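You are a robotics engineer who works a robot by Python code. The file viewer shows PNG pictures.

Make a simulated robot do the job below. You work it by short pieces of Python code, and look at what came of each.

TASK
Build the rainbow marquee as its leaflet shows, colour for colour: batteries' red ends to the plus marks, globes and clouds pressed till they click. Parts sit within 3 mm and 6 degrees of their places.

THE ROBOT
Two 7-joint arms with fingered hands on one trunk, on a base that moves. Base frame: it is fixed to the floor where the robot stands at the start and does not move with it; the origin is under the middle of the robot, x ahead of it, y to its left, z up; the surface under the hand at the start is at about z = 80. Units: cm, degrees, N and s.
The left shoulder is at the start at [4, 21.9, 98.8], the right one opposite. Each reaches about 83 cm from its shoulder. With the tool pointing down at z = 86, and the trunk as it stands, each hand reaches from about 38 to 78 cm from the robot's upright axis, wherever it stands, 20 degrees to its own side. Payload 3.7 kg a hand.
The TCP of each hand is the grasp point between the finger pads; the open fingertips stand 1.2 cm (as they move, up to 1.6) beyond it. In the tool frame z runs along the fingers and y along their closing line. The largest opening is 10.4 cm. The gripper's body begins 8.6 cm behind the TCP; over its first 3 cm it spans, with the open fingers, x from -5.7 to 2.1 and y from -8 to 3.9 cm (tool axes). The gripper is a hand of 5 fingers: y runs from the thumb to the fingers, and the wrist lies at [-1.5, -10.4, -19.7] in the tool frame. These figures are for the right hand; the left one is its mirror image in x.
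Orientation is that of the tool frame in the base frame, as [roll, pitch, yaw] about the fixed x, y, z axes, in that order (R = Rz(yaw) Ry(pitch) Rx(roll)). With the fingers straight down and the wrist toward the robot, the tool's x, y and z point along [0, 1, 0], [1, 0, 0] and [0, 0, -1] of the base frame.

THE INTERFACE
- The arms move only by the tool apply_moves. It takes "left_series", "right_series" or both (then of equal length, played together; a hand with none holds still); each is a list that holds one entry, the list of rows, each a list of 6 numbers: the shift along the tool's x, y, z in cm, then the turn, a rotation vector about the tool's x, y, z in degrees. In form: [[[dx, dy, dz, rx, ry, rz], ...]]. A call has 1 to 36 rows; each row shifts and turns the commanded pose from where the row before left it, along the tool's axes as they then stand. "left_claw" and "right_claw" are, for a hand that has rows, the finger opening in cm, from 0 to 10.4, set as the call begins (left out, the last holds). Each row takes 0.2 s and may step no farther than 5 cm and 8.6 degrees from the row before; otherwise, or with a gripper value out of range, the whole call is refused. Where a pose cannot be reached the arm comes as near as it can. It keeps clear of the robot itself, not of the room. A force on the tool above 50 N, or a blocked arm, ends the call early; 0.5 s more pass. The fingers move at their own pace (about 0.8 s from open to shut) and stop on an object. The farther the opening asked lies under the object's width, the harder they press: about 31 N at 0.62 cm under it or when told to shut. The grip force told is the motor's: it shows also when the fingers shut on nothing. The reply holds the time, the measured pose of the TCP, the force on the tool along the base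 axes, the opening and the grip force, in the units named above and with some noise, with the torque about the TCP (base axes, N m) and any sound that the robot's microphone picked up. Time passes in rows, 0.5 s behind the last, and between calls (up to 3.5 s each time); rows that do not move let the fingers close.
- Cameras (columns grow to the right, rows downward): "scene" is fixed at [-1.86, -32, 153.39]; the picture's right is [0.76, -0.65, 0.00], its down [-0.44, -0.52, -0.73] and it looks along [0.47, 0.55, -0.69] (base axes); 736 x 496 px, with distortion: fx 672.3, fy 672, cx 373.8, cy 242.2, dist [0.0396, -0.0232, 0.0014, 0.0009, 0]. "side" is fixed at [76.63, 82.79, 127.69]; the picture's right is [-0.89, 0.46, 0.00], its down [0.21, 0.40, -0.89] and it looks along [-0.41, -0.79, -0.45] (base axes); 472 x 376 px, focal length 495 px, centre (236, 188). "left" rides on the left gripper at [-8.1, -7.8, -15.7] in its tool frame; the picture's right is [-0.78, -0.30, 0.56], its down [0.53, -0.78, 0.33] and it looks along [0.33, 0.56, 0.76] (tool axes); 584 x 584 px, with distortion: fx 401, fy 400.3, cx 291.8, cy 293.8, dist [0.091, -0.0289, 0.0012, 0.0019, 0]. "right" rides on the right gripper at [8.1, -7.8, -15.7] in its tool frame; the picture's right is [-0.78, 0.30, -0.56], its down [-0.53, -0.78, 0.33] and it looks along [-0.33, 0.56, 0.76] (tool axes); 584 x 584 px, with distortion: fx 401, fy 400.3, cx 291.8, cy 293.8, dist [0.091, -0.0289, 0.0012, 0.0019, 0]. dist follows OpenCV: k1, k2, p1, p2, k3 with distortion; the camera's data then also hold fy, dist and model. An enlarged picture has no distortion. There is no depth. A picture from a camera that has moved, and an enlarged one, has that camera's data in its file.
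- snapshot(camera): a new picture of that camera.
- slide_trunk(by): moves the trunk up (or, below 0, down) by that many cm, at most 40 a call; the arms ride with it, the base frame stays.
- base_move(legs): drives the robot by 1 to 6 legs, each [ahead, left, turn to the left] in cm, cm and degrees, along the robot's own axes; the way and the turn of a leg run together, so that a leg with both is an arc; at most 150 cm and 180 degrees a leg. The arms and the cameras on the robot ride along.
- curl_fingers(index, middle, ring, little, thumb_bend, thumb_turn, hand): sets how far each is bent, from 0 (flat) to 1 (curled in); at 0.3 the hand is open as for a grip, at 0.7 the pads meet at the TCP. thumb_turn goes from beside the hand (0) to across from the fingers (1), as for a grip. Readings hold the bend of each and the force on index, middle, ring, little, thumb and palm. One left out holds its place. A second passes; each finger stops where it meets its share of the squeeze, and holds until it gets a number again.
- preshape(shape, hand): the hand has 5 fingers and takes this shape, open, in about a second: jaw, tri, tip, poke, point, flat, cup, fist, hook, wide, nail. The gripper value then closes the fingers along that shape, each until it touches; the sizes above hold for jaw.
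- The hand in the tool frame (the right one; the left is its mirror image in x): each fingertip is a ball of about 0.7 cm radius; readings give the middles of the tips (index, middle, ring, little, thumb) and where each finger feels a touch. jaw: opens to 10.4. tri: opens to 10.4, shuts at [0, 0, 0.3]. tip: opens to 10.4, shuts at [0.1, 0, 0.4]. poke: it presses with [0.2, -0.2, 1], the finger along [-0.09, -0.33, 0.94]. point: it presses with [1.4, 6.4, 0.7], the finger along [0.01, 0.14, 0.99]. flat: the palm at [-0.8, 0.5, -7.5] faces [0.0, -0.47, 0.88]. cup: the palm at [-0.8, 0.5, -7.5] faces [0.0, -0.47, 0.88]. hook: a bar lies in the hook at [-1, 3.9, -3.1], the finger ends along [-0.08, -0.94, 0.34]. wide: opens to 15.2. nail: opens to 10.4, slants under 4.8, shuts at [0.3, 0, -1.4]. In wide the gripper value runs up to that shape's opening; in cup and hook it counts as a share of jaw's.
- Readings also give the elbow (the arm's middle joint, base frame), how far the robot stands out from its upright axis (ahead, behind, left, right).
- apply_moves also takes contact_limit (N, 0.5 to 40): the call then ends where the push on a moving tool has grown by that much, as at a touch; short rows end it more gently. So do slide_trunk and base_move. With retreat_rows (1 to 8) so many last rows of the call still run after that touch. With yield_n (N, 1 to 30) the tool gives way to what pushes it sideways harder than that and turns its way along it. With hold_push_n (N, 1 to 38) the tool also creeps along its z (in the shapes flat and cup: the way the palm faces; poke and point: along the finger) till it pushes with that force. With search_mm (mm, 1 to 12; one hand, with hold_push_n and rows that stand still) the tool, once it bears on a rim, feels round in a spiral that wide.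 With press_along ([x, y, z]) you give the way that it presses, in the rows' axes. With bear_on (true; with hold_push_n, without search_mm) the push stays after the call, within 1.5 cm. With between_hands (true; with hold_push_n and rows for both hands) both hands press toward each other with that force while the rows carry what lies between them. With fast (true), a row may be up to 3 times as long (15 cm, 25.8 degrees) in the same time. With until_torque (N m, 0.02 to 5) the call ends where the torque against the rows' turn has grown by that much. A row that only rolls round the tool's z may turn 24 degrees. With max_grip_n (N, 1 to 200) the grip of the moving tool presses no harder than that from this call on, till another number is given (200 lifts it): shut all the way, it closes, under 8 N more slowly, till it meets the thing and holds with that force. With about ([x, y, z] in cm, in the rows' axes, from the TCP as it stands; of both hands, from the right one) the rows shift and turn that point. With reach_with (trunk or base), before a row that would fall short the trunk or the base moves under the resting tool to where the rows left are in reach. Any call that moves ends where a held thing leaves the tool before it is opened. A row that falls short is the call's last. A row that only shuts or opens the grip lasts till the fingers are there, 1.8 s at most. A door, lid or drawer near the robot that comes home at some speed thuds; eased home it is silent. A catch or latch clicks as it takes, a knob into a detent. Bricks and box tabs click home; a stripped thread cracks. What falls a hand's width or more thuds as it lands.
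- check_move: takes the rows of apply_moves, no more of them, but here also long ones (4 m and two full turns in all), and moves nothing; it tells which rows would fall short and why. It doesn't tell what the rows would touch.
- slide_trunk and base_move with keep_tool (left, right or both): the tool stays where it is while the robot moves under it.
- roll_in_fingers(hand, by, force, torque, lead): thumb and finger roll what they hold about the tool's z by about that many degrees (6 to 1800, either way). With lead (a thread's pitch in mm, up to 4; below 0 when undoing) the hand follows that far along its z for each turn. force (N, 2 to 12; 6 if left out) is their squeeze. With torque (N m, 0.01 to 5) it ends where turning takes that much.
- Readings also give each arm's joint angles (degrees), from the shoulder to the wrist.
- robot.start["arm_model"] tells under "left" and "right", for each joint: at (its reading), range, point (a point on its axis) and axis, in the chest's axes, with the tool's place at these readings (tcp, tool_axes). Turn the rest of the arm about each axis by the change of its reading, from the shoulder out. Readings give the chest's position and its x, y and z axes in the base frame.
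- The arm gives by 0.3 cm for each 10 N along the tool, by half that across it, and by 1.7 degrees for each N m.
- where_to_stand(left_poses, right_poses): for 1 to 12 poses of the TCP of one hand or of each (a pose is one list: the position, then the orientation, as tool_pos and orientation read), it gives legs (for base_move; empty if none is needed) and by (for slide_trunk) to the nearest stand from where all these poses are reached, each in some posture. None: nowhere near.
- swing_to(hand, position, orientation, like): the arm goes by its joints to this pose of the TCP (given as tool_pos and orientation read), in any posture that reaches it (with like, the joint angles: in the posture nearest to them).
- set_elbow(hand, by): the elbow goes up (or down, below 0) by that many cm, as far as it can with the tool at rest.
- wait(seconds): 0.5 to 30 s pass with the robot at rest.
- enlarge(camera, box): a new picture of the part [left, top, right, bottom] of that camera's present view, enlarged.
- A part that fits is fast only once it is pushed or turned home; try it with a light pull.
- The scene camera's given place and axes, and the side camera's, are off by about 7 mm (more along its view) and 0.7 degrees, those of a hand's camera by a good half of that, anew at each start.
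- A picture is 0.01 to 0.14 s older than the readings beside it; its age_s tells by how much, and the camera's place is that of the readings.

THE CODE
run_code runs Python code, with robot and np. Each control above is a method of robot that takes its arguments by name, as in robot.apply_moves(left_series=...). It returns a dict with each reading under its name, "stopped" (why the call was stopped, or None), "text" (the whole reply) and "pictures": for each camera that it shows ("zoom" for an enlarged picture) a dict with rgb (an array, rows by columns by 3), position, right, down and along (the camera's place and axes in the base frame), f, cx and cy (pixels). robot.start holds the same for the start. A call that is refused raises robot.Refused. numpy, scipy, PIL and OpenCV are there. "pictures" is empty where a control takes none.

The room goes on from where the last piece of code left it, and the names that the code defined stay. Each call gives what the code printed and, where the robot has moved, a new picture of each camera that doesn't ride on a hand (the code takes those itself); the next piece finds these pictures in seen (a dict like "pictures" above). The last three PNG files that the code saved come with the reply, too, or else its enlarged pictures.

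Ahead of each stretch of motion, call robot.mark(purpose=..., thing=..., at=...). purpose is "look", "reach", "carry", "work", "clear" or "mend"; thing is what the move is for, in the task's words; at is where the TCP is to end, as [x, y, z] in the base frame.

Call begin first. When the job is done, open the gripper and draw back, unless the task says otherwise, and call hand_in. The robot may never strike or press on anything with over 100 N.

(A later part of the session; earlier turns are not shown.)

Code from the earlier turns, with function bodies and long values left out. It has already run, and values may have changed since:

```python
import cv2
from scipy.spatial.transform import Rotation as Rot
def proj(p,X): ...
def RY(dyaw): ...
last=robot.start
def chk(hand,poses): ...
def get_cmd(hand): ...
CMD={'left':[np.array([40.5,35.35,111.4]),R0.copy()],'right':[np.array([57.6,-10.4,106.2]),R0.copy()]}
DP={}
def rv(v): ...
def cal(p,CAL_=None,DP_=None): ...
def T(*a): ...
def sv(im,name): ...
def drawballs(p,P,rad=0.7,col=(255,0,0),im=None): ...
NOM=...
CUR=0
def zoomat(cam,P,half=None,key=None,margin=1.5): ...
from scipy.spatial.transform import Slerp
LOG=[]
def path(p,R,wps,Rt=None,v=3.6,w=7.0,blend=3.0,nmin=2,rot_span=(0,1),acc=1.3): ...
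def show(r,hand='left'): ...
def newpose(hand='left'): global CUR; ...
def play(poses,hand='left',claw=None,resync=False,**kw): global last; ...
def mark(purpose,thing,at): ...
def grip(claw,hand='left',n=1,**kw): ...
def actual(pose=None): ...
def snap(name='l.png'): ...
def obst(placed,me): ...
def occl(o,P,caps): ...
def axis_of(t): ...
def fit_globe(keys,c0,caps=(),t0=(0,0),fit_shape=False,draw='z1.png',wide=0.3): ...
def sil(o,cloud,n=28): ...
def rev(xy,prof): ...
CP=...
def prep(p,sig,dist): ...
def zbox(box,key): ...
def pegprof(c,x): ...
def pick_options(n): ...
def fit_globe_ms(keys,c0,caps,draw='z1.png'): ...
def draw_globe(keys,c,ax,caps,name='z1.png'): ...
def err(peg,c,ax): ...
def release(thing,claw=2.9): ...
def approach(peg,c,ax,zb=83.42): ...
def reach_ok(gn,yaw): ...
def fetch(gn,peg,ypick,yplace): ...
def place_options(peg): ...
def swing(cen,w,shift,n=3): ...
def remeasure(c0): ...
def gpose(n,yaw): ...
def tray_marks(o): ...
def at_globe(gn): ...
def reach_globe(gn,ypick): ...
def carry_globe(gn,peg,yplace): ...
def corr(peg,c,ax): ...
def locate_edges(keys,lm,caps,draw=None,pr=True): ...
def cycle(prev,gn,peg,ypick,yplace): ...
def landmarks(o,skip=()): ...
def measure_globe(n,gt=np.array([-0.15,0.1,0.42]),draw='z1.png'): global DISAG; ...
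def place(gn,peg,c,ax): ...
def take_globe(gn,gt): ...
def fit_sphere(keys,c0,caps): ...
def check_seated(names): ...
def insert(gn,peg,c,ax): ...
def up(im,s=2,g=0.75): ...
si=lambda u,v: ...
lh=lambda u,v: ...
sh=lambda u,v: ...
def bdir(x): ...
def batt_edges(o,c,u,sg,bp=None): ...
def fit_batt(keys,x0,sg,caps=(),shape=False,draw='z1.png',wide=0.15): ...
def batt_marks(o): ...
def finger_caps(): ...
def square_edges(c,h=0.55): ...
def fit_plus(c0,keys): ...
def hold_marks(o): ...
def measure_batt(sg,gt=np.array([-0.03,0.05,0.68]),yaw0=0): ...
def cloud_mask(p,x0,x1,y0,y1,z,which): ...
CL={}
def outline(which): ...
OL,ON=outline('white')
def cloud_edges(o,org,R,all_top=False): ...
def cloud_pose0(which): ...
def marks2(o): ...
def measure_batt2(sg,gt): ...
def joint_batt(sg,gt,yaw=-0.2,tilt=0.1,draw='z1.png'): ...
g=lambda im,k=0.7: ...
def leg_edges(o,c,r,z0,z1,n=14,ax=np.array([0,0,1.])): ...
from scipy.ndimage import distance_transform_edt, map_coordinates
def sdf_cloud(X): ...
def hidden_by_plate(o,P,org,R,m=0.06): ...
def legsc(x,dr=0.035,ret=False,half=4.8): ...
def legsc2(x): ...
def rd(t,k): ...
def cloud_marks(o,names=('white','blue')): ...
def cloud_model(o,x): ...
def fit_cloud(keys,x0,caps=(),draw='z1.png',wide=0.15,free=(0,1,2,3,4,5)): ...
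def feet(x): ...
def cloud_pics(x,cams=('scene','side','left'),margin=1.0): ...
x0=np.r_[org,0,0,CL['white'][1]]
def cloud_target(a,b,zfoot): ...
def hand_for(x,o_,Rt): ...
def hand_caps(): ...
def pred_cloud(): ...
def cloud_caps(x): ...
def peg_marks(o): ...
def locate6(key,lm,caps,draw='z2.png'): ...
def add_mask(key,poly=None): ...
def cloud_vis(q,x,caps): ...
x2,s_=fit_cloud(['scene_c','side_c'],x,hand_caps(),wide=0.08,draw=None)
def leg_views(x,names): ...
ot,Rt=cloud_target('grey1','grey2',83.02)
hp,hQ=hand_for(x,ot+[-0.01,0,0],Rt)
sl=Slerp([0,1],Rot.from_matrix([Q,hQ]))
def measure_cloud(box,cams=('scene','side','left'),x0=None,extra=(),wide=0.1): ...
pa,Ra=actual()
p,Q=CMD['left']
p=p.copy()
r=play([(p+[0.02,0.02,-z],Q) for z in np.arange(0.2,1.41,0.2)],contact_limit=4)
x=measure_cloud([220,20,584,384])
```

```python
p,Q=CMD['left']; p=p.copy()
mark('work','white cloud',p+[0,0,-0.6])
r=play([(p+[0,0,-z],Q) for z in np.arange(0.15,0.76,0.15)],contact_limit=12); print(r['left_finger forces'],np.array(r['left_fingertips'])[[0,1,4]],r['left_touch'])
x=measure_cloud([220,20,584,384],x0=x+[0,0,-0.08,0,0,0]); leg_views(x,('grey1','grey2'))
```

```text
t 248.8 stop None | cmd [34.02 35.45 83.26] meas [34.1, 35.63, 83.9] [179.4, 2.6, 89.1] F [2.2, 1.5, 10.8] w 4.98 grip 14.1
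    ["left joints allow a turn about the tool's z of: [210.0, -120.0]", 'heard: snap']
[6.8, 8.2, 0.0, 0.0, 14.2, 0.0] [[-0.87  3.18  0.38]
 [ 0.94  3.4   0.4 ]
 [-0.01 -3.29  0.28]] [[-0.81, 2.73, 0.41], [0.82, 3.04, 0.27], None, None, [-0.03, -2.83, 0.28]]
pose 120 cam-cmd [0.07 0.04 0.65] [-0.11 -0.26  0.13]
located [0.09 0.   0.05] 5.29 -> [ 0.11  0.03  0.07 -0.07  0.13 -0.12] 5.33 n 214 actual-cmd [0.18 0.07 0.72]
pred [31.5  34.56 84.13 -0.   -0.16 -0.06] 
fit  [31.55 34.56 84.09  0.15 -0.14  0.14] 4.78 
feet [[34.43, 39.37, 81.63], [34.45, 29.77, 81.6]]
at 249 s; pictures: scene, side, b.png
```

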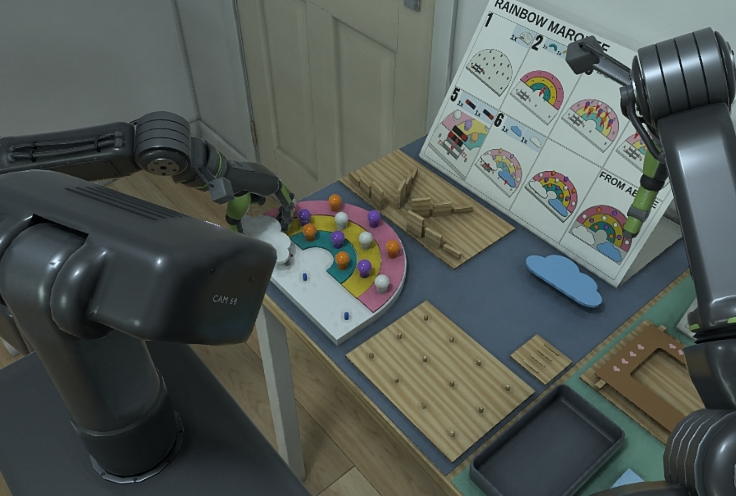

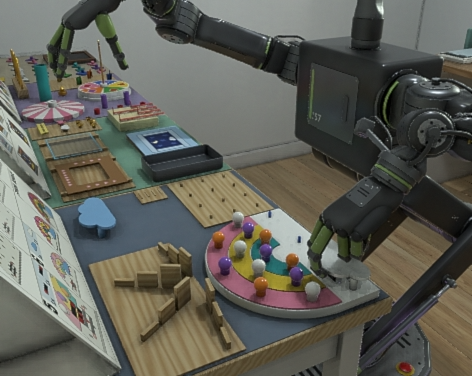

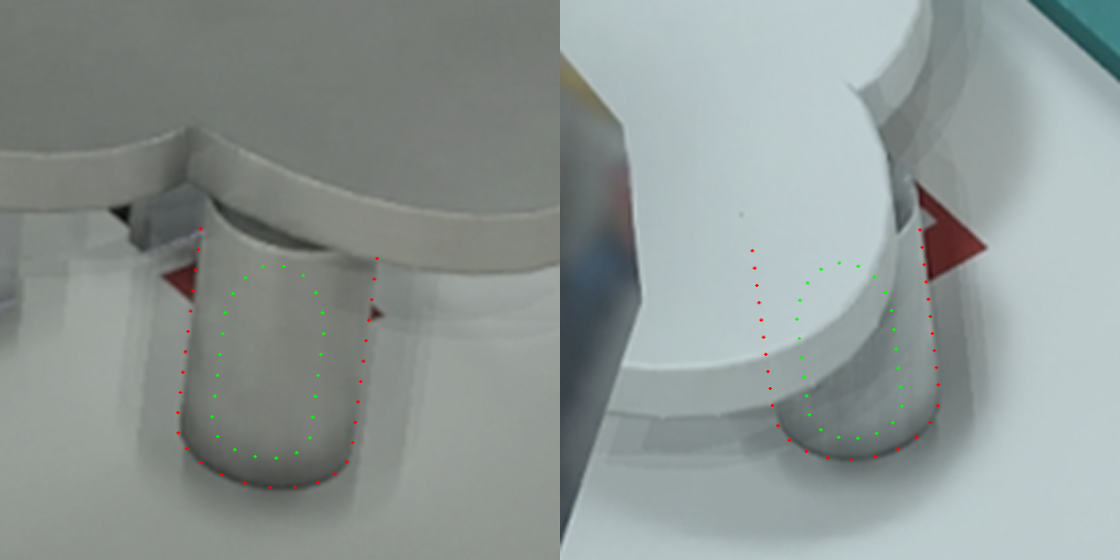

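```python
p,Q=CMD['left']; p=p.copy()
mark('work','white cloud',np.r_[p[:2],84.1])
r=play([(np.r_[p[:2],z],Q) for z in (83.6,83.9,84.1,84.1,84.1)]); print(r['left_finger forces'],[l for l in r['text'].split('\n') if 'mean' in l])
x=measure_cloud([220,20,584,384],x0=x); leg_views(x,('grey1','grey2'))
```

```text
t 249.8 stop None | cmd [34.02 35.45 84.1 ] meas [34.12, 35.4, 84.07] [179.9, 2.6, 89.1] F [-1.4, 2.1, -2.2] w 4.95 grip 14.1
    ["left joints allow a turn about the tool's z of: [210.0, -60.0]"]
[6.2, 7.2, 0.0, 0.0, 14.3, 0.0] ['left_mean force: [-0.61, 1.29, -2.74]', 'right_mean force: [-0.11, -0.14, -0.04]']
pose 121 cam-cmd [ 0.26 -0.05 -0.12] [-0.2   0.16  0.05]
located [-0.05  0.1   0.11] 5.18 -> [-0.05  0.12  0.14 -0.01  0.1  -0.11] 5.23 n 214 actual-cmd [0.21 0.06 0.03]
pred [31.55 34.56 84.09  0.15 -0.14  0.14] 
fit  [31.55 34.55 84.1   0.07  0.05  0.18] 4.8 
feet [[34.41, 39.36, 81.63], [34.44, 29.76, 81.61]]
at 250 s; pictures: scene, side, b.png
```

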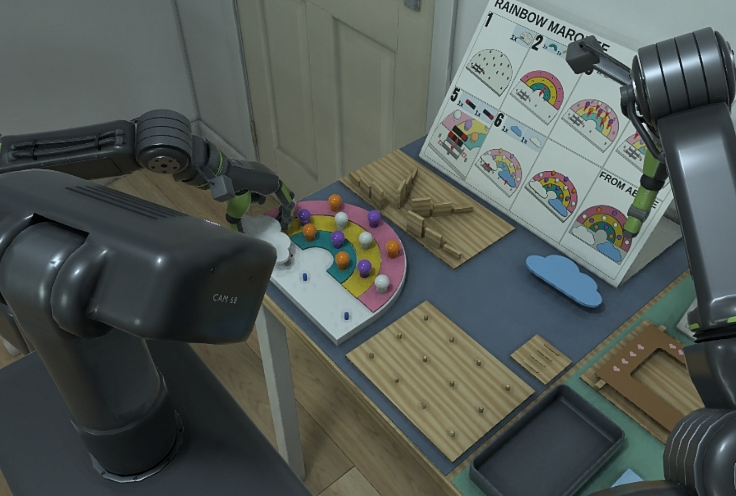

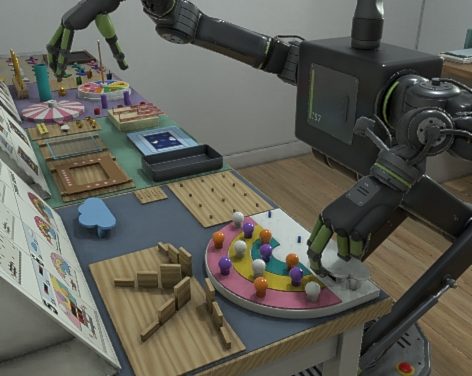

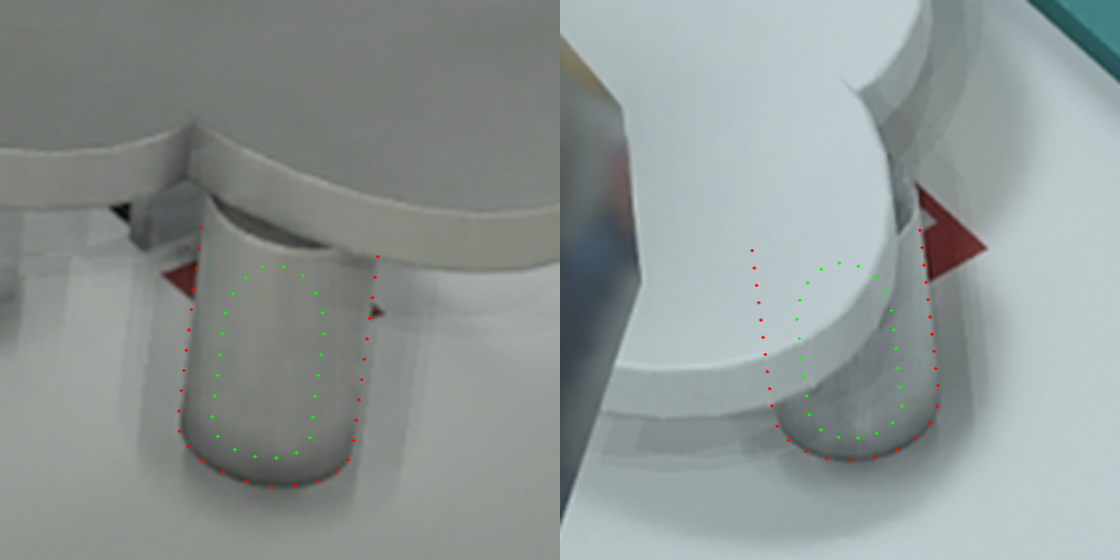

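```python
XW=x.copy()
a=zoomat('side',[np.array([69,-3,81.]),np.array([70,4,84.])],margin=2.5,key='si_lf'); b=zoomat('scene',[np.array([69,-4,81.]),np.array([70,4,84.])],margin=2.0,key='sc_lf')
outs=[]
for p_ in (a,b):
    q=cal(p_); k_=700/p_['rgb'].shape[0]; im=cv2.resize(g(p_['rgb']),None,fx=k_,fy=k_,interpolation=cv2.INTER_CUBIC)
    for z in (80.3,82,84):
        for y in np.arange(-4,6,1.):
            uv=(proj(q,np.array([69.58+0.57*(z-82),y,z]))[0]+0.5)*k_-0.5; cv2.circle(im,tuple(np.round(uv*16).astype(int).tolist()),24,(255,0,0),-1,cv2.LINE_AA,4)
    outs.append(im); print(k_)
sv(outs[0],'a.png'); sv(outs[1],'b.png')
```

```text
1.8617021276595744
1.402805611222445
at 250 s; pictures: a.png, b.png
```

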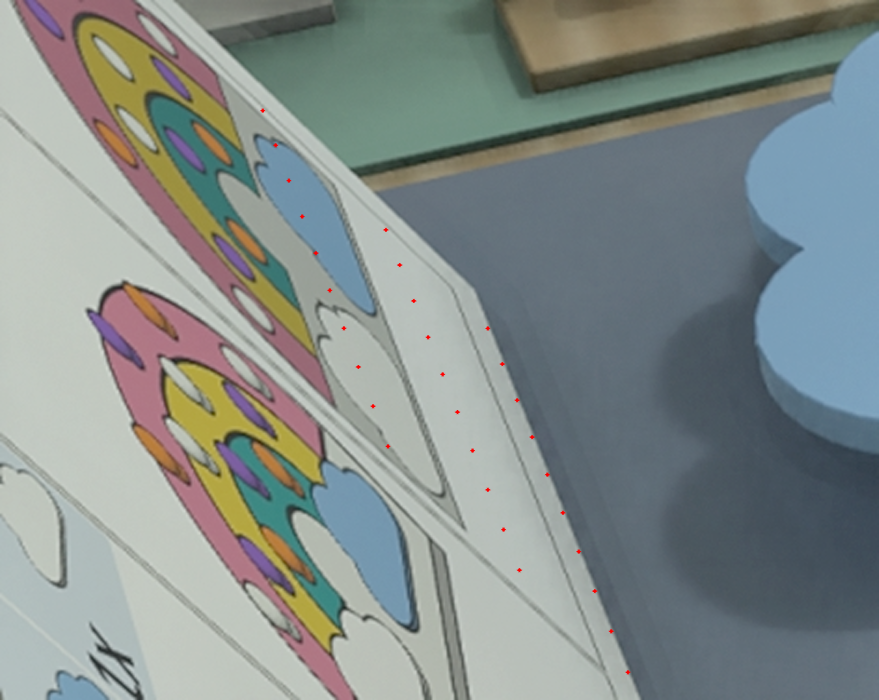

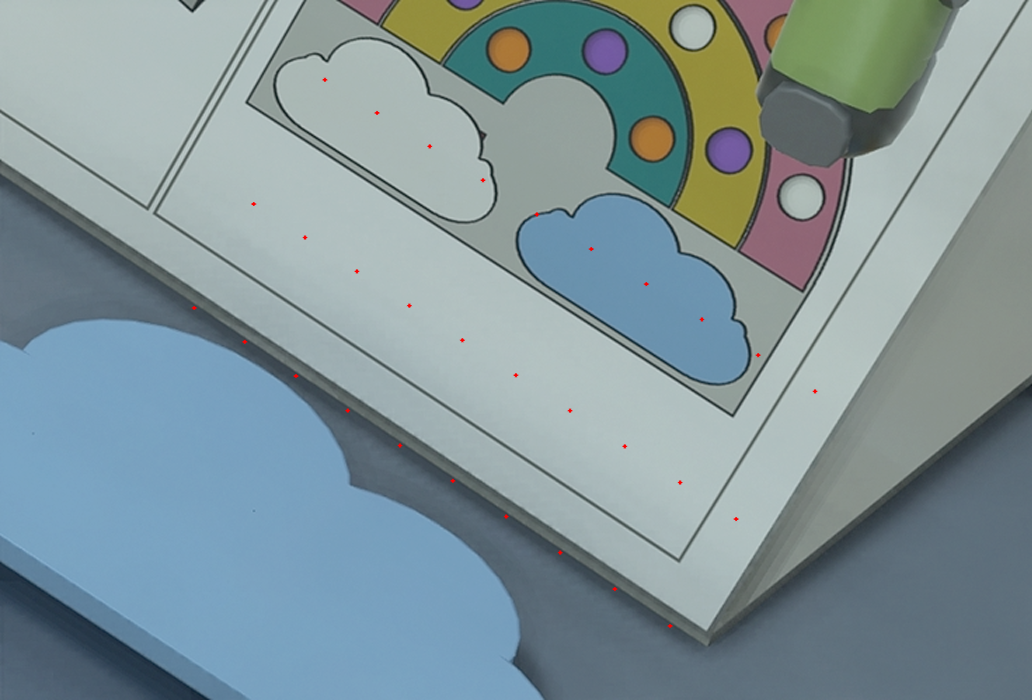

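```python
ks,kc=1.8617021,1.4028056
for us,uc in (((452,285),(680,560)),((465,530),(247,102)),((183,150),(605,50)),((604,668),(155,213))):
    X=T(('si_lf',(np.array(us)+0.5)/ks-0.5),('sc_lf',(np.array(uc)+0.5)/kc-0.5)); X=X[0] if isinstance(X,tuple) else X
    print(X, 'plane x',69.58+0.57*(X[2]-82))
```

```text
[68.97 -3.65 81.21] plane x 69.13162159139007
[70.16  5.89 83.21] plane x 70.2684899517756
[72.01  1.36 86.41] plane x 72.09096270366821
[68.99  6.29 81.21] plane x 69.13022837832415
at 250 s; pictures: none, as the robot has not moved
```

```python
orgb,Rb=cloud_pose0('blue'); Qbl=RY(CL['blue'][1]); GB=orgb+Rb@np.array([2.78,-0.1,0]); GB[2]=82.7
hov=GB+[0,0,2.0]-np.array([0.1,0.15,0.2])
p0,Q0=CMD['left']; p0=p0.copy()
pre=[(p0+[0,0,-0.1],Q0),(p0+[0,0,-0.1],Q0)]
wps=[np.r_[p0[:2],88.6],np.r_[hov[:2]+[-2.0,2.0],88.0],hov]
poses=path(p0+[0,0,-0.1],Q0,wps,Qbl,v=3.6,blend=[3.0,3.0],rot_span=(0.1,0.9))
test=poses+[(GB,Qbl),(GB+[0,0,3],Qbl),(GB+[-6,5,7],Qbl),(np.array([34.3,20.4,98.]),RY(0)),(np.array([34.3,20.4,94.]),RY(0))]
c=chk('left',test); print(len(poses),c['text'][:400]); print(np.round([p for p,_ in poses],1))
```

```text
17 every row is in reach
left fingertips at the last pose, as now bent (base frame): [[37.6, 19.5, 93.7], [37.8, 21.3, 93.7], [34.0, 22.9, 100.7], [33.8, 24.1, 101.2], [31.1, 20.4, 93.8]]
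[[34.  35.5 84.9]
 [34.2 35.3 87. ]
 [35.9 33.2 88.6]
 [38.1 30.5 88.5]
 [40.3 27.8 88.5]
 [42.5 25.1 88.4]
 [44.7 22.4 88.4]
 [46.9 19.7 88.3]
 [49.1 17.1 88.3]
 [51.4 14.4 88.2]
 [53.6 11.7 88.2]
 [55.8  9.  88.1]
 [58.   6.3 88.1]
 [60.2  3.6 87.9]
 [62.   1.6 86.4]
 [62.9  0.7 85. ]
 [63.2  0.4 84.5]]
at 250 s; pictures: scene, side
```

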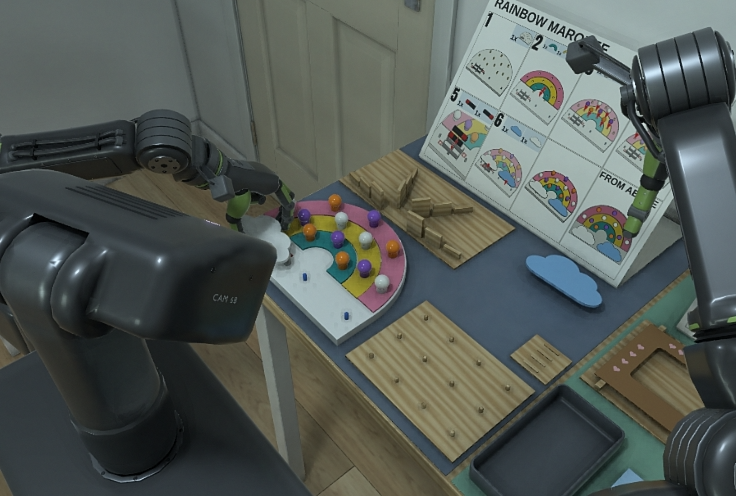

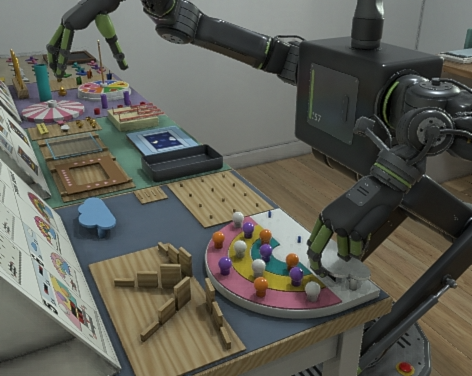

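```python
mark('clear','white cloud',p0+[0,0,4])
r=play([(p0+[0,0,-0.1],Q0)]*3,claw=6.2); assert r['left_width']>5.8
mark('reach','blue cloud',GB)
r=play(poses)
snap(None); zbox([200,150,584,534],'lw'); locate_edges(['lw'],lambda o:cloud_marks(o,('blue',)),hand_caps(),draw='z2.png')
p,R=actual(); F=np.array(last['left_fingertips']); print('actual',p,'local',(p-orgb)@Rb); print(((p+F[[0,1,4]]@R.T)-orgb)@Rb)
a=zoomat('side',[p+[-5,0,-4],p+[8,0,5]],margin=2.0,key='si_grip'); im=drawballs(a,p+F[[0,1,4]]@R.T); q=cal(a)
for z in np.arange(81,90,1.):
    cv2.circle(im,tuple(np.round(proj(q,np.array([69.45+0.585*(z-82),p[1]+0.9,z]))[0]*16).astype(int).tolist()),20,(0,255,255),-1,cv2.LINE_AA,4)
sv(cv2.resize(g(im),None,fx=2,fy=2,interpolation=cv2.INTER_CUBIC),'a.png')
```

```text
t 250.9 stop None | cmd [34.02 35.45 84.  ] meas [34.15, 35.39, 84.19] [179.9, 2.6, 89.0] F [-0.6, -0.5, -0.1] w 6.3 grip 0.0
    ["left joints allow a turn about the tool's z of: [210.0, -60.0]"]
t 255.4 stop None | cmd [63.16  0.45 84.5 ] meas [62.96, 0.52, 84.48] [-179.8, 0.0, 92.8] F [-0.8, 1.0, 0.0] w 6.27 grip 0.0
    ["left joints allow a turn about the tool's z of: [80.0, -60.0]"]
pose 123 cam-cmd [-0.04  0.09  0.1 ] [-0.    0.27  0.24]
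located [ 0.02  0.   -0.03] score 5.77 n 83 actual-cmd [-0.02  0.09  0.06]
actual [63.14  0.54 84.56] local [ 2.66 -0.15  1.99]
[[ 6.42 -1.11  1.52]
 [ 6.41  0.78  1.58]
 [-1.37 -0.12  1.72]]
at 255 s; pictures: scene, side, z2.png, a.png
```

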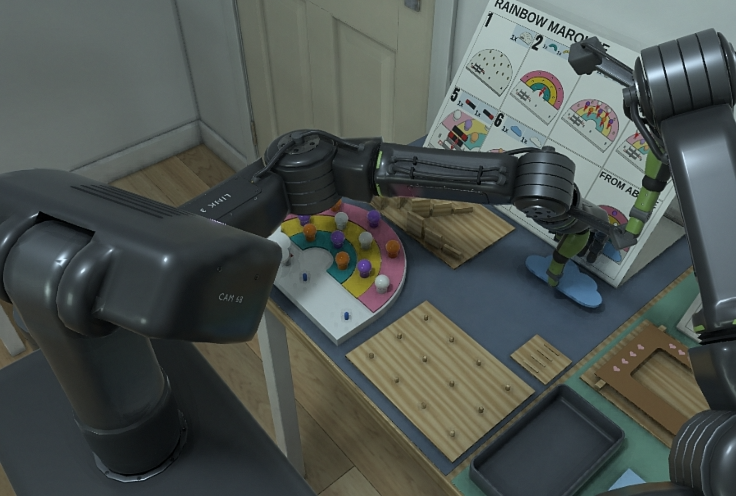

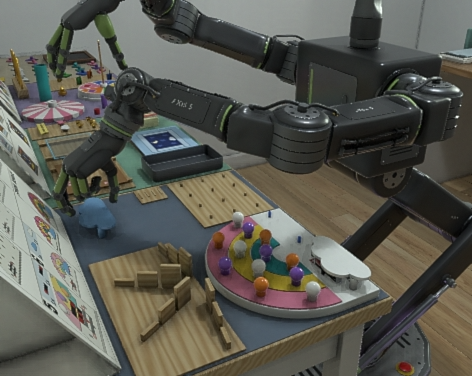

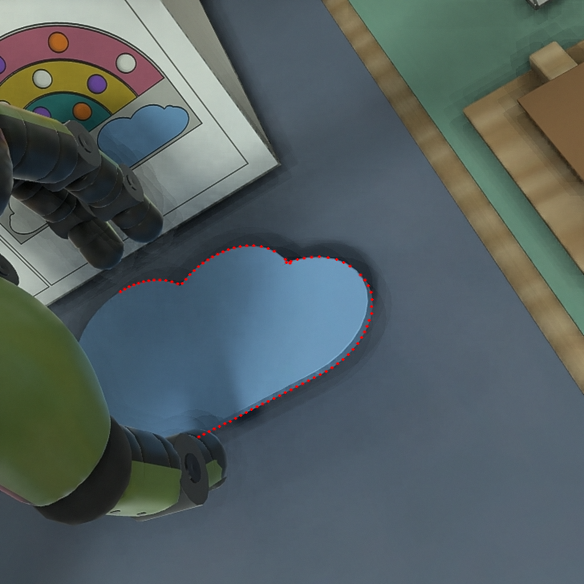

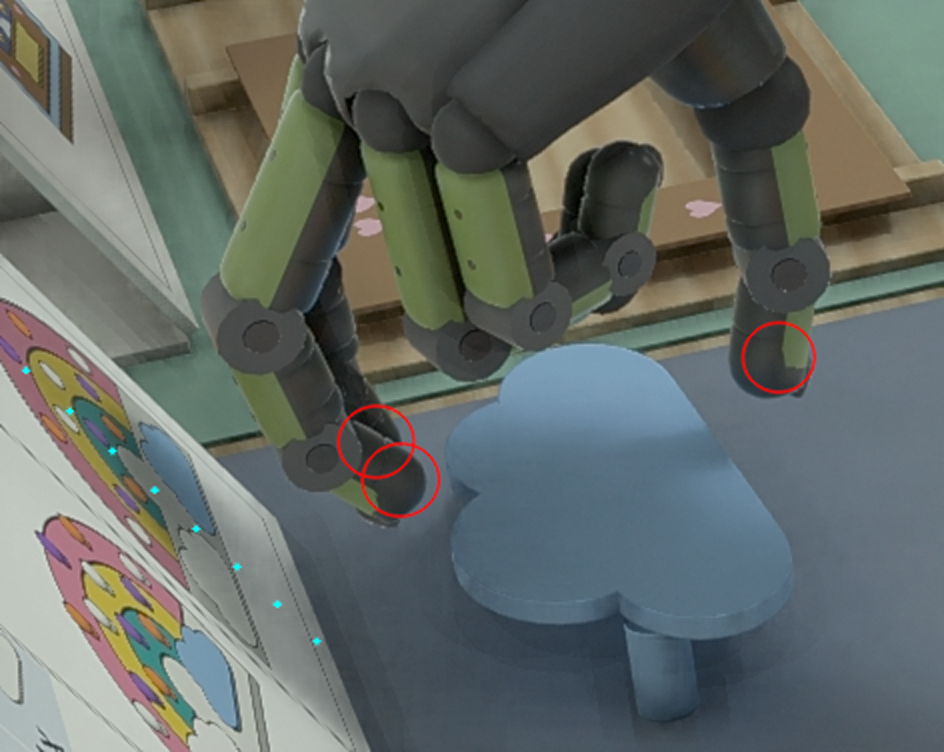

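```python
p,R=actual(); want=orgb+Rb@np.array([2.80,-0.08,0]); want[2]=82.66
tg=CMD['left'][0]+(want-p); print(tg)
p1,Q=CMD['left']; p1=p1.copy(); d=tg-p1
mark('reach','blue cloud',tg)
r=play([(p1+d*[0.6,0.6,0.2],Q),(p1+d*[1,1,0.5],Q),(p1+d*[1,1,0.8],Q),(tg,Q)],contact_limit=2.5)
snap(None); zbox([200,150,584,534],'lw'); locate_edges(['lw'],lambda o:cloud_marks(o,('blue',)),hand_caps(),draw='z2.png')
p,R=actual(); F=np.array(last['left_fingertips']); print('actual',p,'local',(p-orgb)@Rb); print(((p+F[[0,1,4]]@R.T)-orgb)@Rb)
a=zoomat('side',[p+[-5,0,-2],p+[8,0,5]],margin=2.0,key='si_grip'); im=drawballs(a,p+F[[0,1,4]]@R.T); q=cal(a)
sv(cv2.resize(g(im),None,fx=2,fy=2,interpolation=cv2.INTER_CUBIC),'a.png')
```

```text
[63.29  0.53 82.6 ]
t 256.7 stop None | cmd [63.29  0.53 82.6 ] meas [63.23, 0.53, 82.93] [-179.8, 0.0, 92.8] F [0.0, 0.0, -0.4] w 6.27 grip 0.1
    ["left joints allow a turn about the tool's z of: [80.0, -60.0]"]
pose 124 cam-cmd [-0.05  0.16  0.36] [0.04 0.35 0.24]
located [ 0.07 -0.08  0.02] score 5.63 n 82 actual-cmd [0.01 0.08 0.38]
actual [63.31  0.61 82.97] local [ 2.83 -0.09  0.39]
[[ 6.59 -1.04 -0.08]
 [ 6.57  0.85 -0.02]
 [-1.2  -0.06  0.14]]
at 257 s; pictures: scene, side, z2.png, a.png
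```

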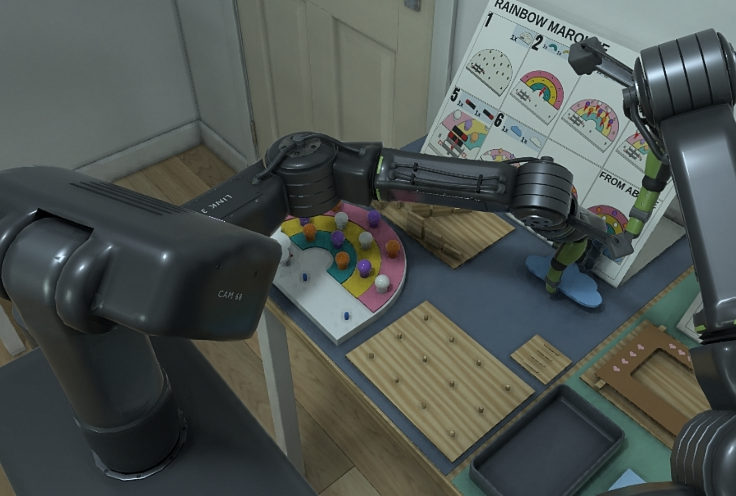

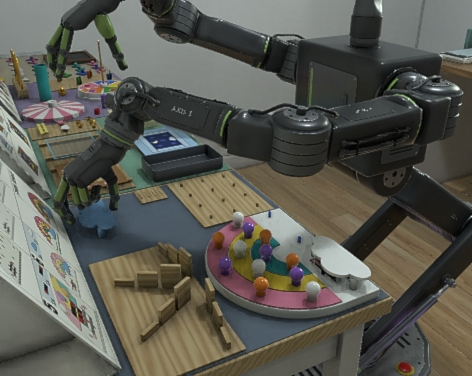

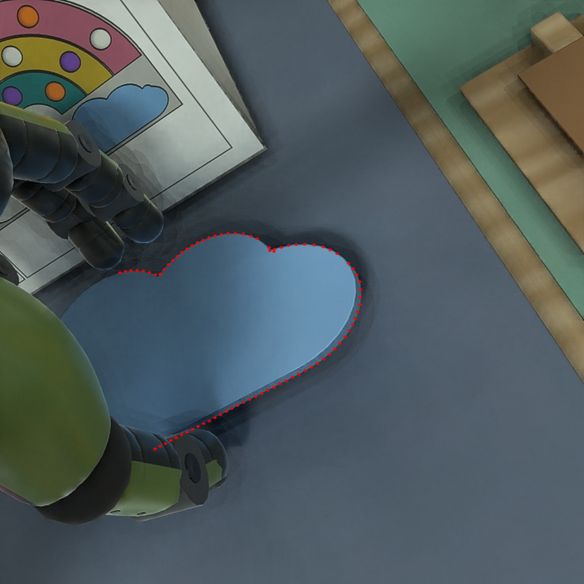

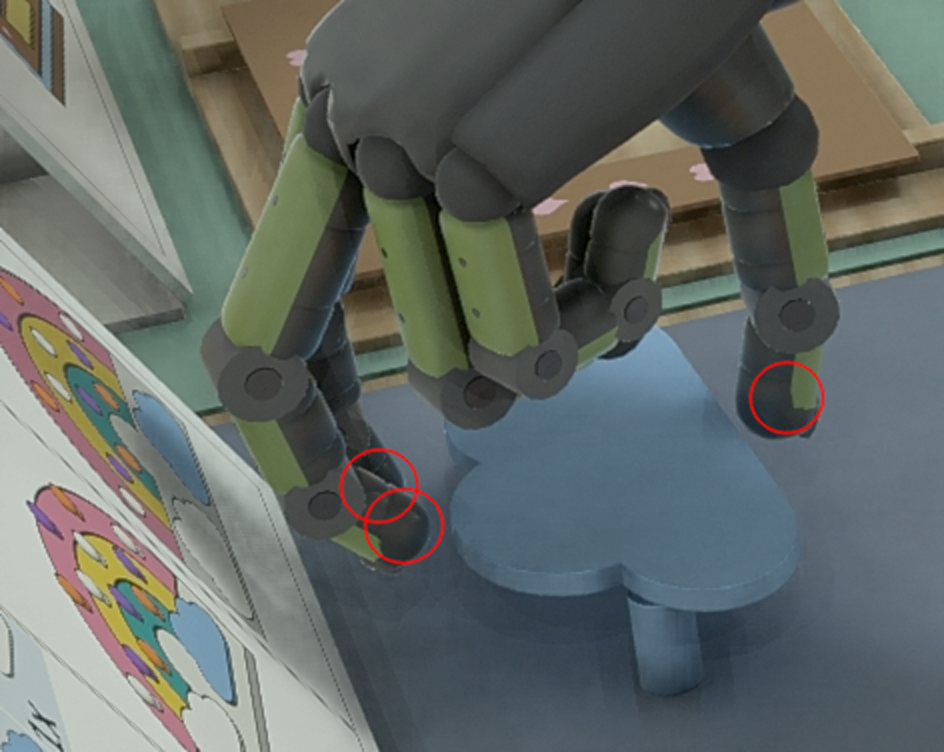

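```python
p1,Q=CMD['left']; p1=p1.copy()
r=play([(p1+[-0.03,0,-0.32],Q)],contact_limit=2.5)
snap(None); zbox([200,150,584,534],'lw'); locate_edges(['lw'],lambda o:cloud_marks(o,('blue',)),hand_caps(),draw=None)
p,R=actual(); loc=(p-orgb)@Rb; print('local',loc); dp=DP[CUR].copy()
assert -0.08<loc[2]<0.2 and 2.65<loc[0]<2.98
r=grip(0,n=3,max_grip_n=14); print(r['left_touch'])
snap(None); DP[CUR]=dp
x0=np.r_[orgb,0,0,CL['blue'][1]]; cloud_pics(x0)
x,s_=fit_cloud(['side_c','left_c'],x0,hand_caps()); print(x,s_,feet(x))
```

```text
t 257.4 stop None | cmd [63.26  0.53 82.28] meas [63.32, 0.44, 82.41] [-179.8, 0.0, 92.8] F [0.8, 0.6, -0.1] w 6.27 grip 0.0
    ["left joints allow a turn about the tool's z of: [80.0, -60.0]"]
pose 125 cam-cmd [ 0.16 -0.01  0.18] [0.08 0.25 0.18]
located [-0.05 -0.    0.02] score 5.83 n 77 actual-cmd [ 0.11 -0.01  0.2 ]
local [ 2.89 -0.18 -0.1 ]
Traceback (most recent call last):
  File "code144", line 6, in <module>
    assert -0.08<loc[2]<0.2 and 2.65<loc[0]<2.98
           ^^^^^^^^^^^^^^^^^^^^^^^^^^^^^^^^^^^^^
AssertionError
at 257 s; pictures: scene, side, 888_zoom.png
```

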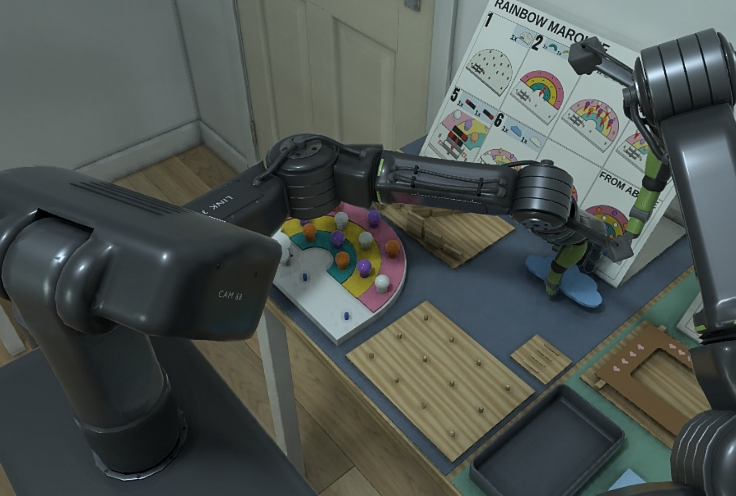

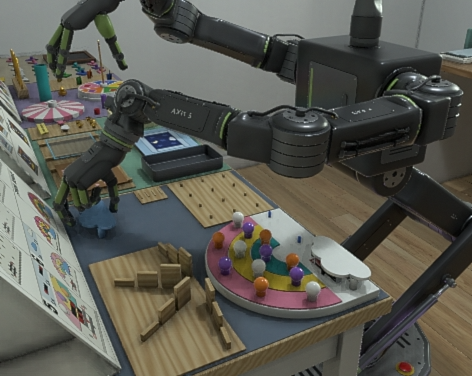

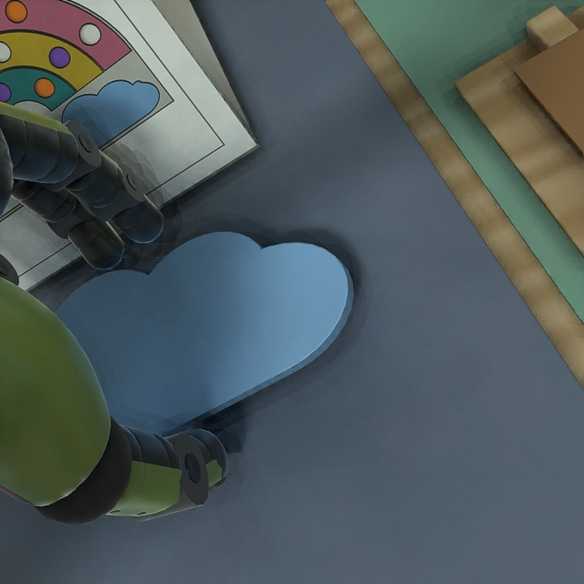

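```python
p1,Q=CMD['left']; p1=p1+[-0.04,0.03,0.13]
r=play([(p1,Q)]*4,claw=0,max_grip_n=14); print(np.array(r['left_fingertips'])[[0,1,4]],r['left_finger forces'],r['left_touch'])
snap(None); DP[CUR]=np.array([0.01,-0.03,0.0,0,0,0])
x0=np.r_[orgb,0,0,CL['blue'][1]]; cloud_pics(x0)
x,s_=fit_cloud(['side_c','left_c'],x0,hand_caps()); print(x,s_,feet(x))
pa,Ra=actual(); REL=(Ra.T@(x[:3]-pa),Ra.T@rv(x[3:6])); print(REL[0])
```

```text
t 258.7 stop None | cmd [63.22  0.56 82.41] meas [63.28, 0.58, 82.41] [-179.8, 0.0, 92.8] F [0.4, 0.8, -0.7] w 4.9 grip 14.0
    ["left joints allow a turn about the tool's z of: [80.0, -60.0]"]
[[-0.91  2.77  0.35]
 [ 0.91  3.21  0.34]
 [ 0.01 -3.45  0.3 ]] [4.7, 3.7, 0.0, 0.0, 8.6, 0.0] [[-0.86, 2.4, 0.43], [1.03, 2.65, 0.38], None, None, [-0.04, -2.91, 0.2]]
pose 126 cam-cmd [0.03 0.01 0.17] [0.02 0.33 0.14]
[60.44  0.62 82.5   0.39 -0.19  2.19] 5.121164358542792 [[63.14  5.54 80.06]
 [63.51 -4.05 80.  ]]
[ 0.21 -2.81  0.1 ]
at 259 s; pictures: scene, side, z1.png
```

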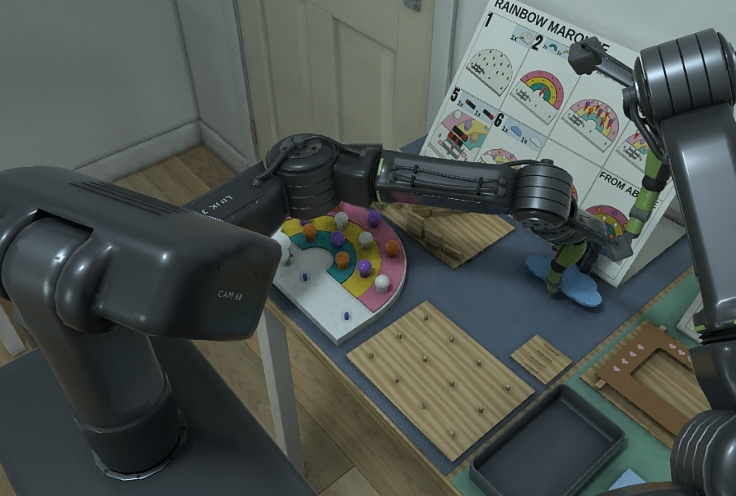

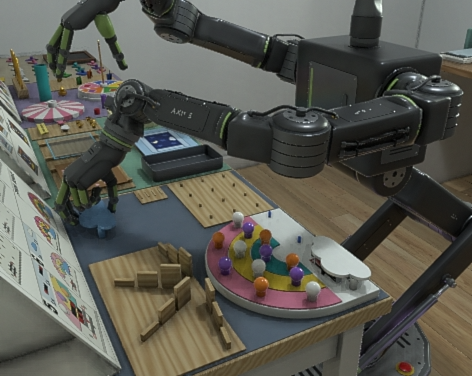

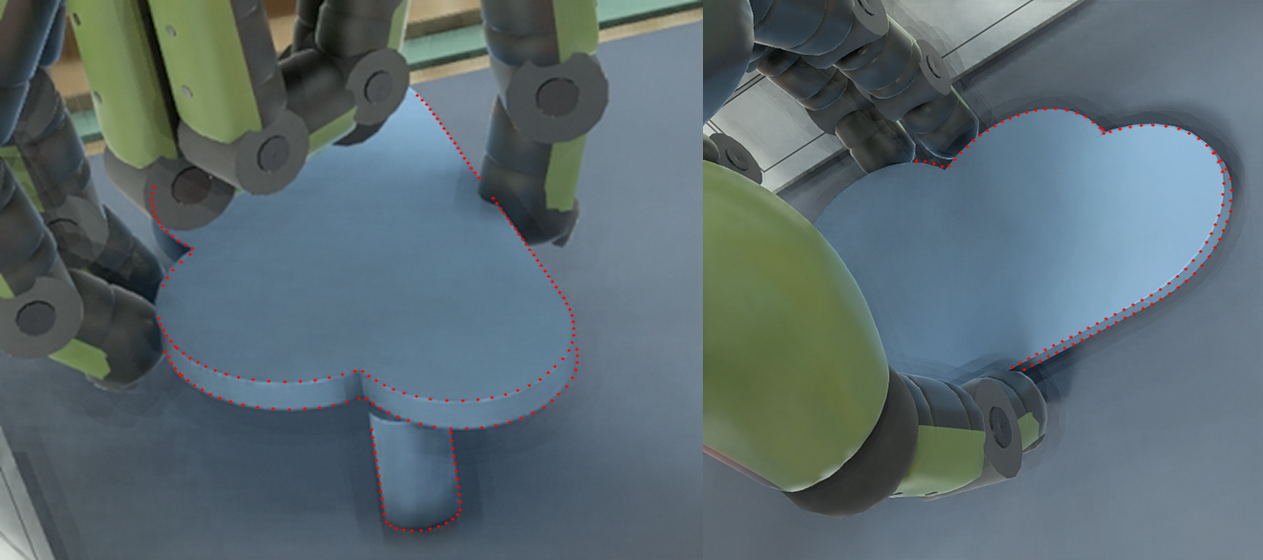

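```python
DROP=11.0
ot,Rt=cloud_target('blue1','blue2',83.9+DROP)
xs_=x.copy(); xs_[3:5]=0
hp,hQ=hand_for(xs_,ot,Rt); print(hp,Rot.from_matrix(hQ@RY(0).T).as_rotvec(degrees=True))
p0=CMD['left'][0].copy()
wps=[p0+[-0.3,0.2,3.2],p0+[-9,7.5,7.5],hp]
poses=path(*CMD['left'],wps,hQ,v=3.0,blend=[2.0,5.0],rot_span=(0.15,0.85))
c=chk('left',poses+[(hp-[0,0,2.5],hQ),(hp-[0.6,0,3.2],hQ)]); print(len(poses),c['text'][:300]); print(np.round([p for p,_ in poses],1))
assert 'every row is in reach' in c['text']
mark('carry','blue cloud',hp-[0,0,DROP])
r=play(poses); print(r['left_finger forces'],r['left_joint angles'],r['left_elbow'],rd(r['text'],'chest position'))
print([ (j['range']) for j in robot.start['arm_model']['left']['joints']] if 'joints' in robot.start['arm_model']['left'] else robot.start['arm_model']['left'].keys())
```

```text
[34.28 20.35 97.28] [-0.   0.   0.2]
16 every row is in reach
left fingertips at the last pose, as now bent (base frame): [[36.5, 19.5, 93.8], [36.9, 21.3, 93.7], [33.0, 22.9, 99.9], [32.9, 24.0, 100.5], [30.2, 20.4, 93.9]]
[[63.1  0.6 83.3]
 [62.6  1.  85.2]
 [60.8  2.5 86.7]
 [58.8  4.2 87.7]
 [56.7  5.9 88.7]
 [54.6  7.6 89.6]
 [52.4  9.1 90.5]
 [50.1 10.6 91.4]
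 [47.8 12.  92.3]
 [45.5 13.4 93.1]
 [43.2 14.9 94. ]
 [40.9 16.3 94.8]
 [38.6 17.7 95.7]
 [36.3 19.1 96.5]
 [34.8 20.  97.1]
 [34.3 20.4 97.3]]
t 263.1 stop None | cmd [34.28 20.35 97.28] meas [34.36, 20.45, 97.4] [-179.9, -0.1, 90.4] F [-0.8, 0.0, 0.3] w 4.62 grip 14.5
    ["left joints allow a turn about the tool's z of: [220.0, -130.0]"]
[7.3, 6.3, 0.0, 0.0, 13.7, 0.0] [109.4, 60.2, -63.8, 135.7, 91.6, -104.0, 74.0] [20.03, 48.77, 105.82] [0.11, -0.0, 99.04]
dict_keys(['at', 'range', 'point', 'axis', 'slides', 'tcp', 'tool_axes'])
at 263 s; pictures: scene, side
```

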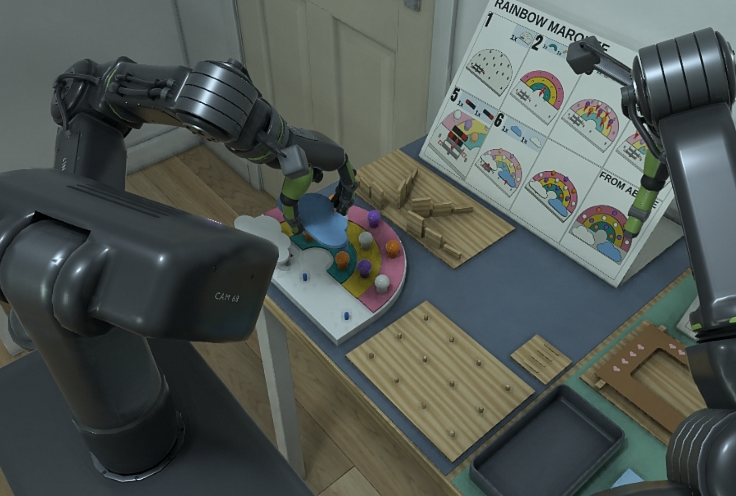

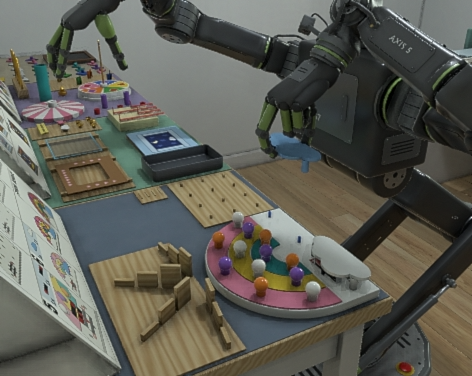

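```python
print(robot.start['arm_model']['left']['range'])
snap('a.png'); DP[CUR]=np.array([0.05,0.05,0.02,0,0,0]); xp=pred_cloud(); cloud_pics(xp)
x,s_=fit_cloud(['scene_c','side_c','left_c'],xp,hand_caps(),wide=0.12); print(xp,'\n',x,s_,feet(x)); print(np.array(last['left_fingertips'])[[0,1,4]],last['left_touch'])
```

```text
[[-66.0, 170.0], [-23.0, 147.0], [-147.0, 147.0], [2.0, 144.0], [-164.0, 164.0], [-115.0, 115.0], [-172.0, 172.0]]
pose 127 cam-cmd [0.13 0.15 0.21] [0.05 0.05 0.2 ]
[31.65 20.75 97.43  0.4  -0.48 -0.16] 
 [31.6  20.66 97.43 -0.41 -0.18  1.92] 4.6767815154409735 [[34.33 25.53 94.92]
 [34.65 15.94 94.99]]
[[-0.91  2.77  0.35]
 [ 0.91  3.21  0.34]
 [ 0.01 -3.45  0.3 ]] [[-0.85, 2.36, 0.33], [0.89, 2.66, 0.34], None, None, [-0.06, -3.0, 0.32]]
at 263 s; pictures: a.png
```

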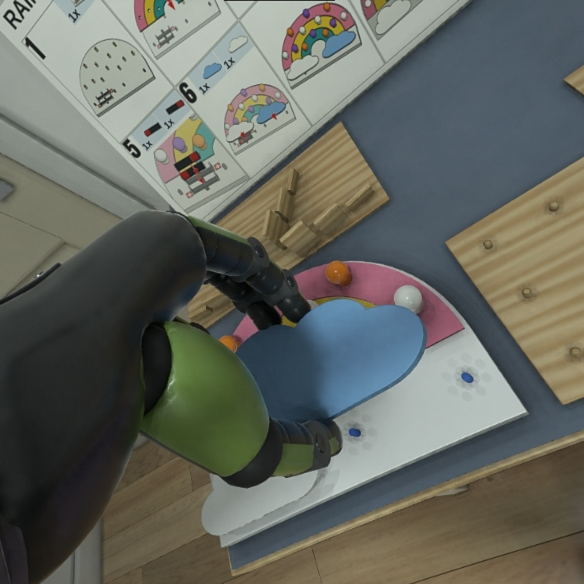

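```python
pa,Ra=actual(); REL=(Ra.T@(x[:3]-pa),Ra.T@rv(x[3:6]))
before=np.array(last['left_tool_pos'])
mark('carry','blue cloud',CMD['left'][0]-[0,0,DROP])
last=robot.slide_trunk(by=-DROP); show(last,'left'); print(last['text'][:300]); print(rd(last['text'],'chest position'),rd(last['text'],'right_tool_pos'),last['left_joint angles'])
CMD['left'][0]=CMD['left'][0]-[0,0,DROP]; newpose('left'); LOG.append((CUR,last['text']))
snap('a.png')
```

```text
t 264.9 stop None | cmd [34.28 20.35 97.28] meas [34.33, 20.44, 86.45] [-179.9, 0.0, 90.4] F [-0.6, -0.1, 0.4] w 4.63 grip 14.3
time_s: 264.9
left_tool_pos: [34.33, 20.44, 86.45]
left_orientation: [-179.9, 0.0, 90.4]
left_ft_force: [-0.6, -0.1, 0.4]
left_wrist_torque: [0.01, -0.03, 0.02]
left_width: 4.63
left_grip_force: 14.3
left_shape: tri
left_bend: [0.54, 0.52, 1.0, 1.0, 0.52, 1.0]
left_finger forces: [7.6, 6.3, 0.0, 0.0
[-0.04, 0.13, 88.17] [57.78, -10.33, 95.13] [109.2, 60.1, -63.7, 135.5, 91.4, -104.0, 74.0]
pose 128 cam-cmd [0.1  0.17 0.22] [-0.01  0.15  0.2 ]
at 265 s; pictures: scene, side, a.png
```

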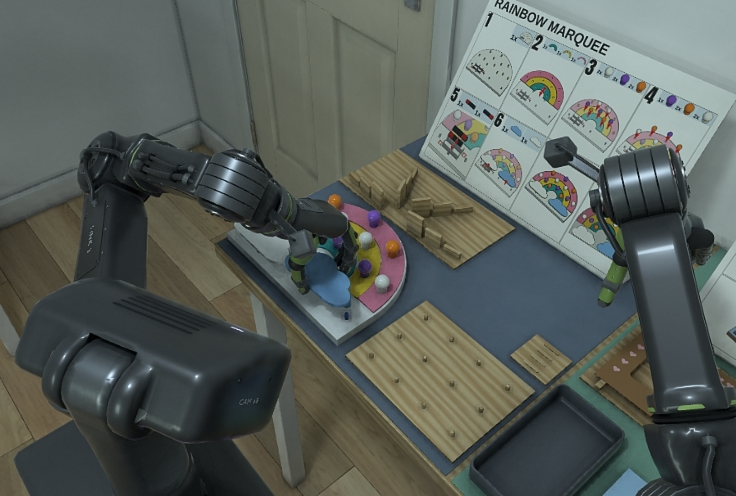

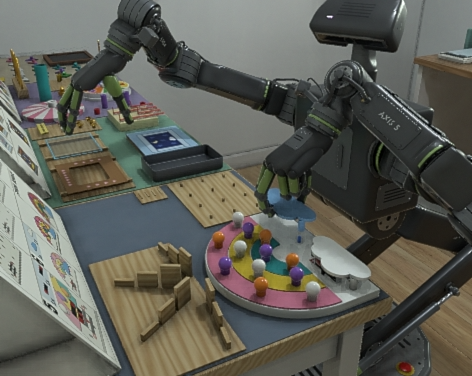

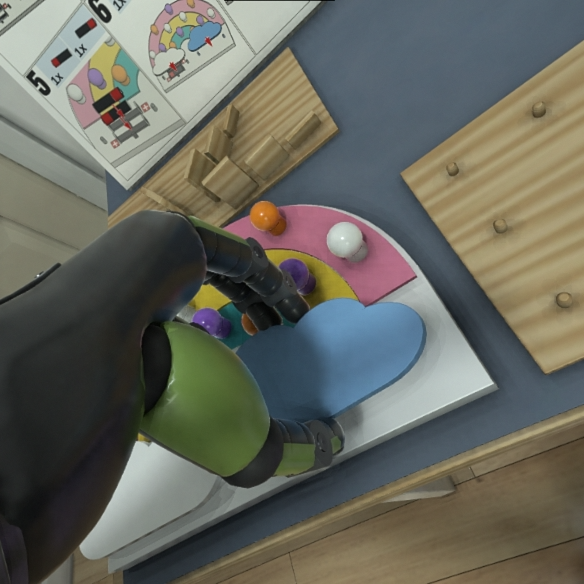

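```python
print(get_cmd('left')[0],CMD['left'][0])
def measure_cloud(box,cams=('scene','side','left'),x0=None,extra=(),wide=0.1):
    snap(None); zbox(box,'lw'); xp=pred_cloud() if x0 is None else x0
    locate6('lw',landmarks,hand_caps()+cloud_caps(xp)+list(extra),draw='z2.png')
    xp=pred_cloud() if x0 is None else x0; cloud_pics(xp)
    pa,Ra=actual(); cam=pa+Ra@np.array([-8.1,-7.8,-15.7])
    caps=hand_caps()
    x,s_=fit_cloud([c+'_c' for c in cams],xp,caps,wide=wide); print('pred',xp,'\nfit ',x,round(s_,2),'\nfeet',feet(x).round(2).tolist())
    x2,s_=fit_cloud(['scene_c','side_c'],x,caps,wide=0.06,draw=None); print('fixed only',x2,feet(x2).round(2).tolist()); return x
x=measure_cloud([200,90,584,474]); leg_views(x,('blue1','blue2'))
```

```text
[34.39 20.5  86.4 ] [34.28 20.35 86.28]
pose 128 cam-cmd [0.1  0.17 0.22] [-0.01  0.15  0.2 ]
located [ 0.03 -0.05  0.06] 5.45 -> [ 0.02 -0.04  0.09 -0.    0.03 -0.1 ] 5.49 n 37 actual-cmd [0.11 0.13 0.31]
pred [31.53 20.59 86.51 -0.47 -0.05  1.82] 
fit  [31.59 20.53 86.6  -0.64 -0.09  2.57] 5.04 
feet [[34.26, 25.43, 84.07], [34.69, 15.84, 84.18]]
fixed only [31.6  20.54 86.59 -0.54 -0.11  2.71] [[34.26, 25.45, 84.07], [34.71, 15.86, 84.17]]
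at 265 s; pictures: scene, side, z2.png, b.png
```

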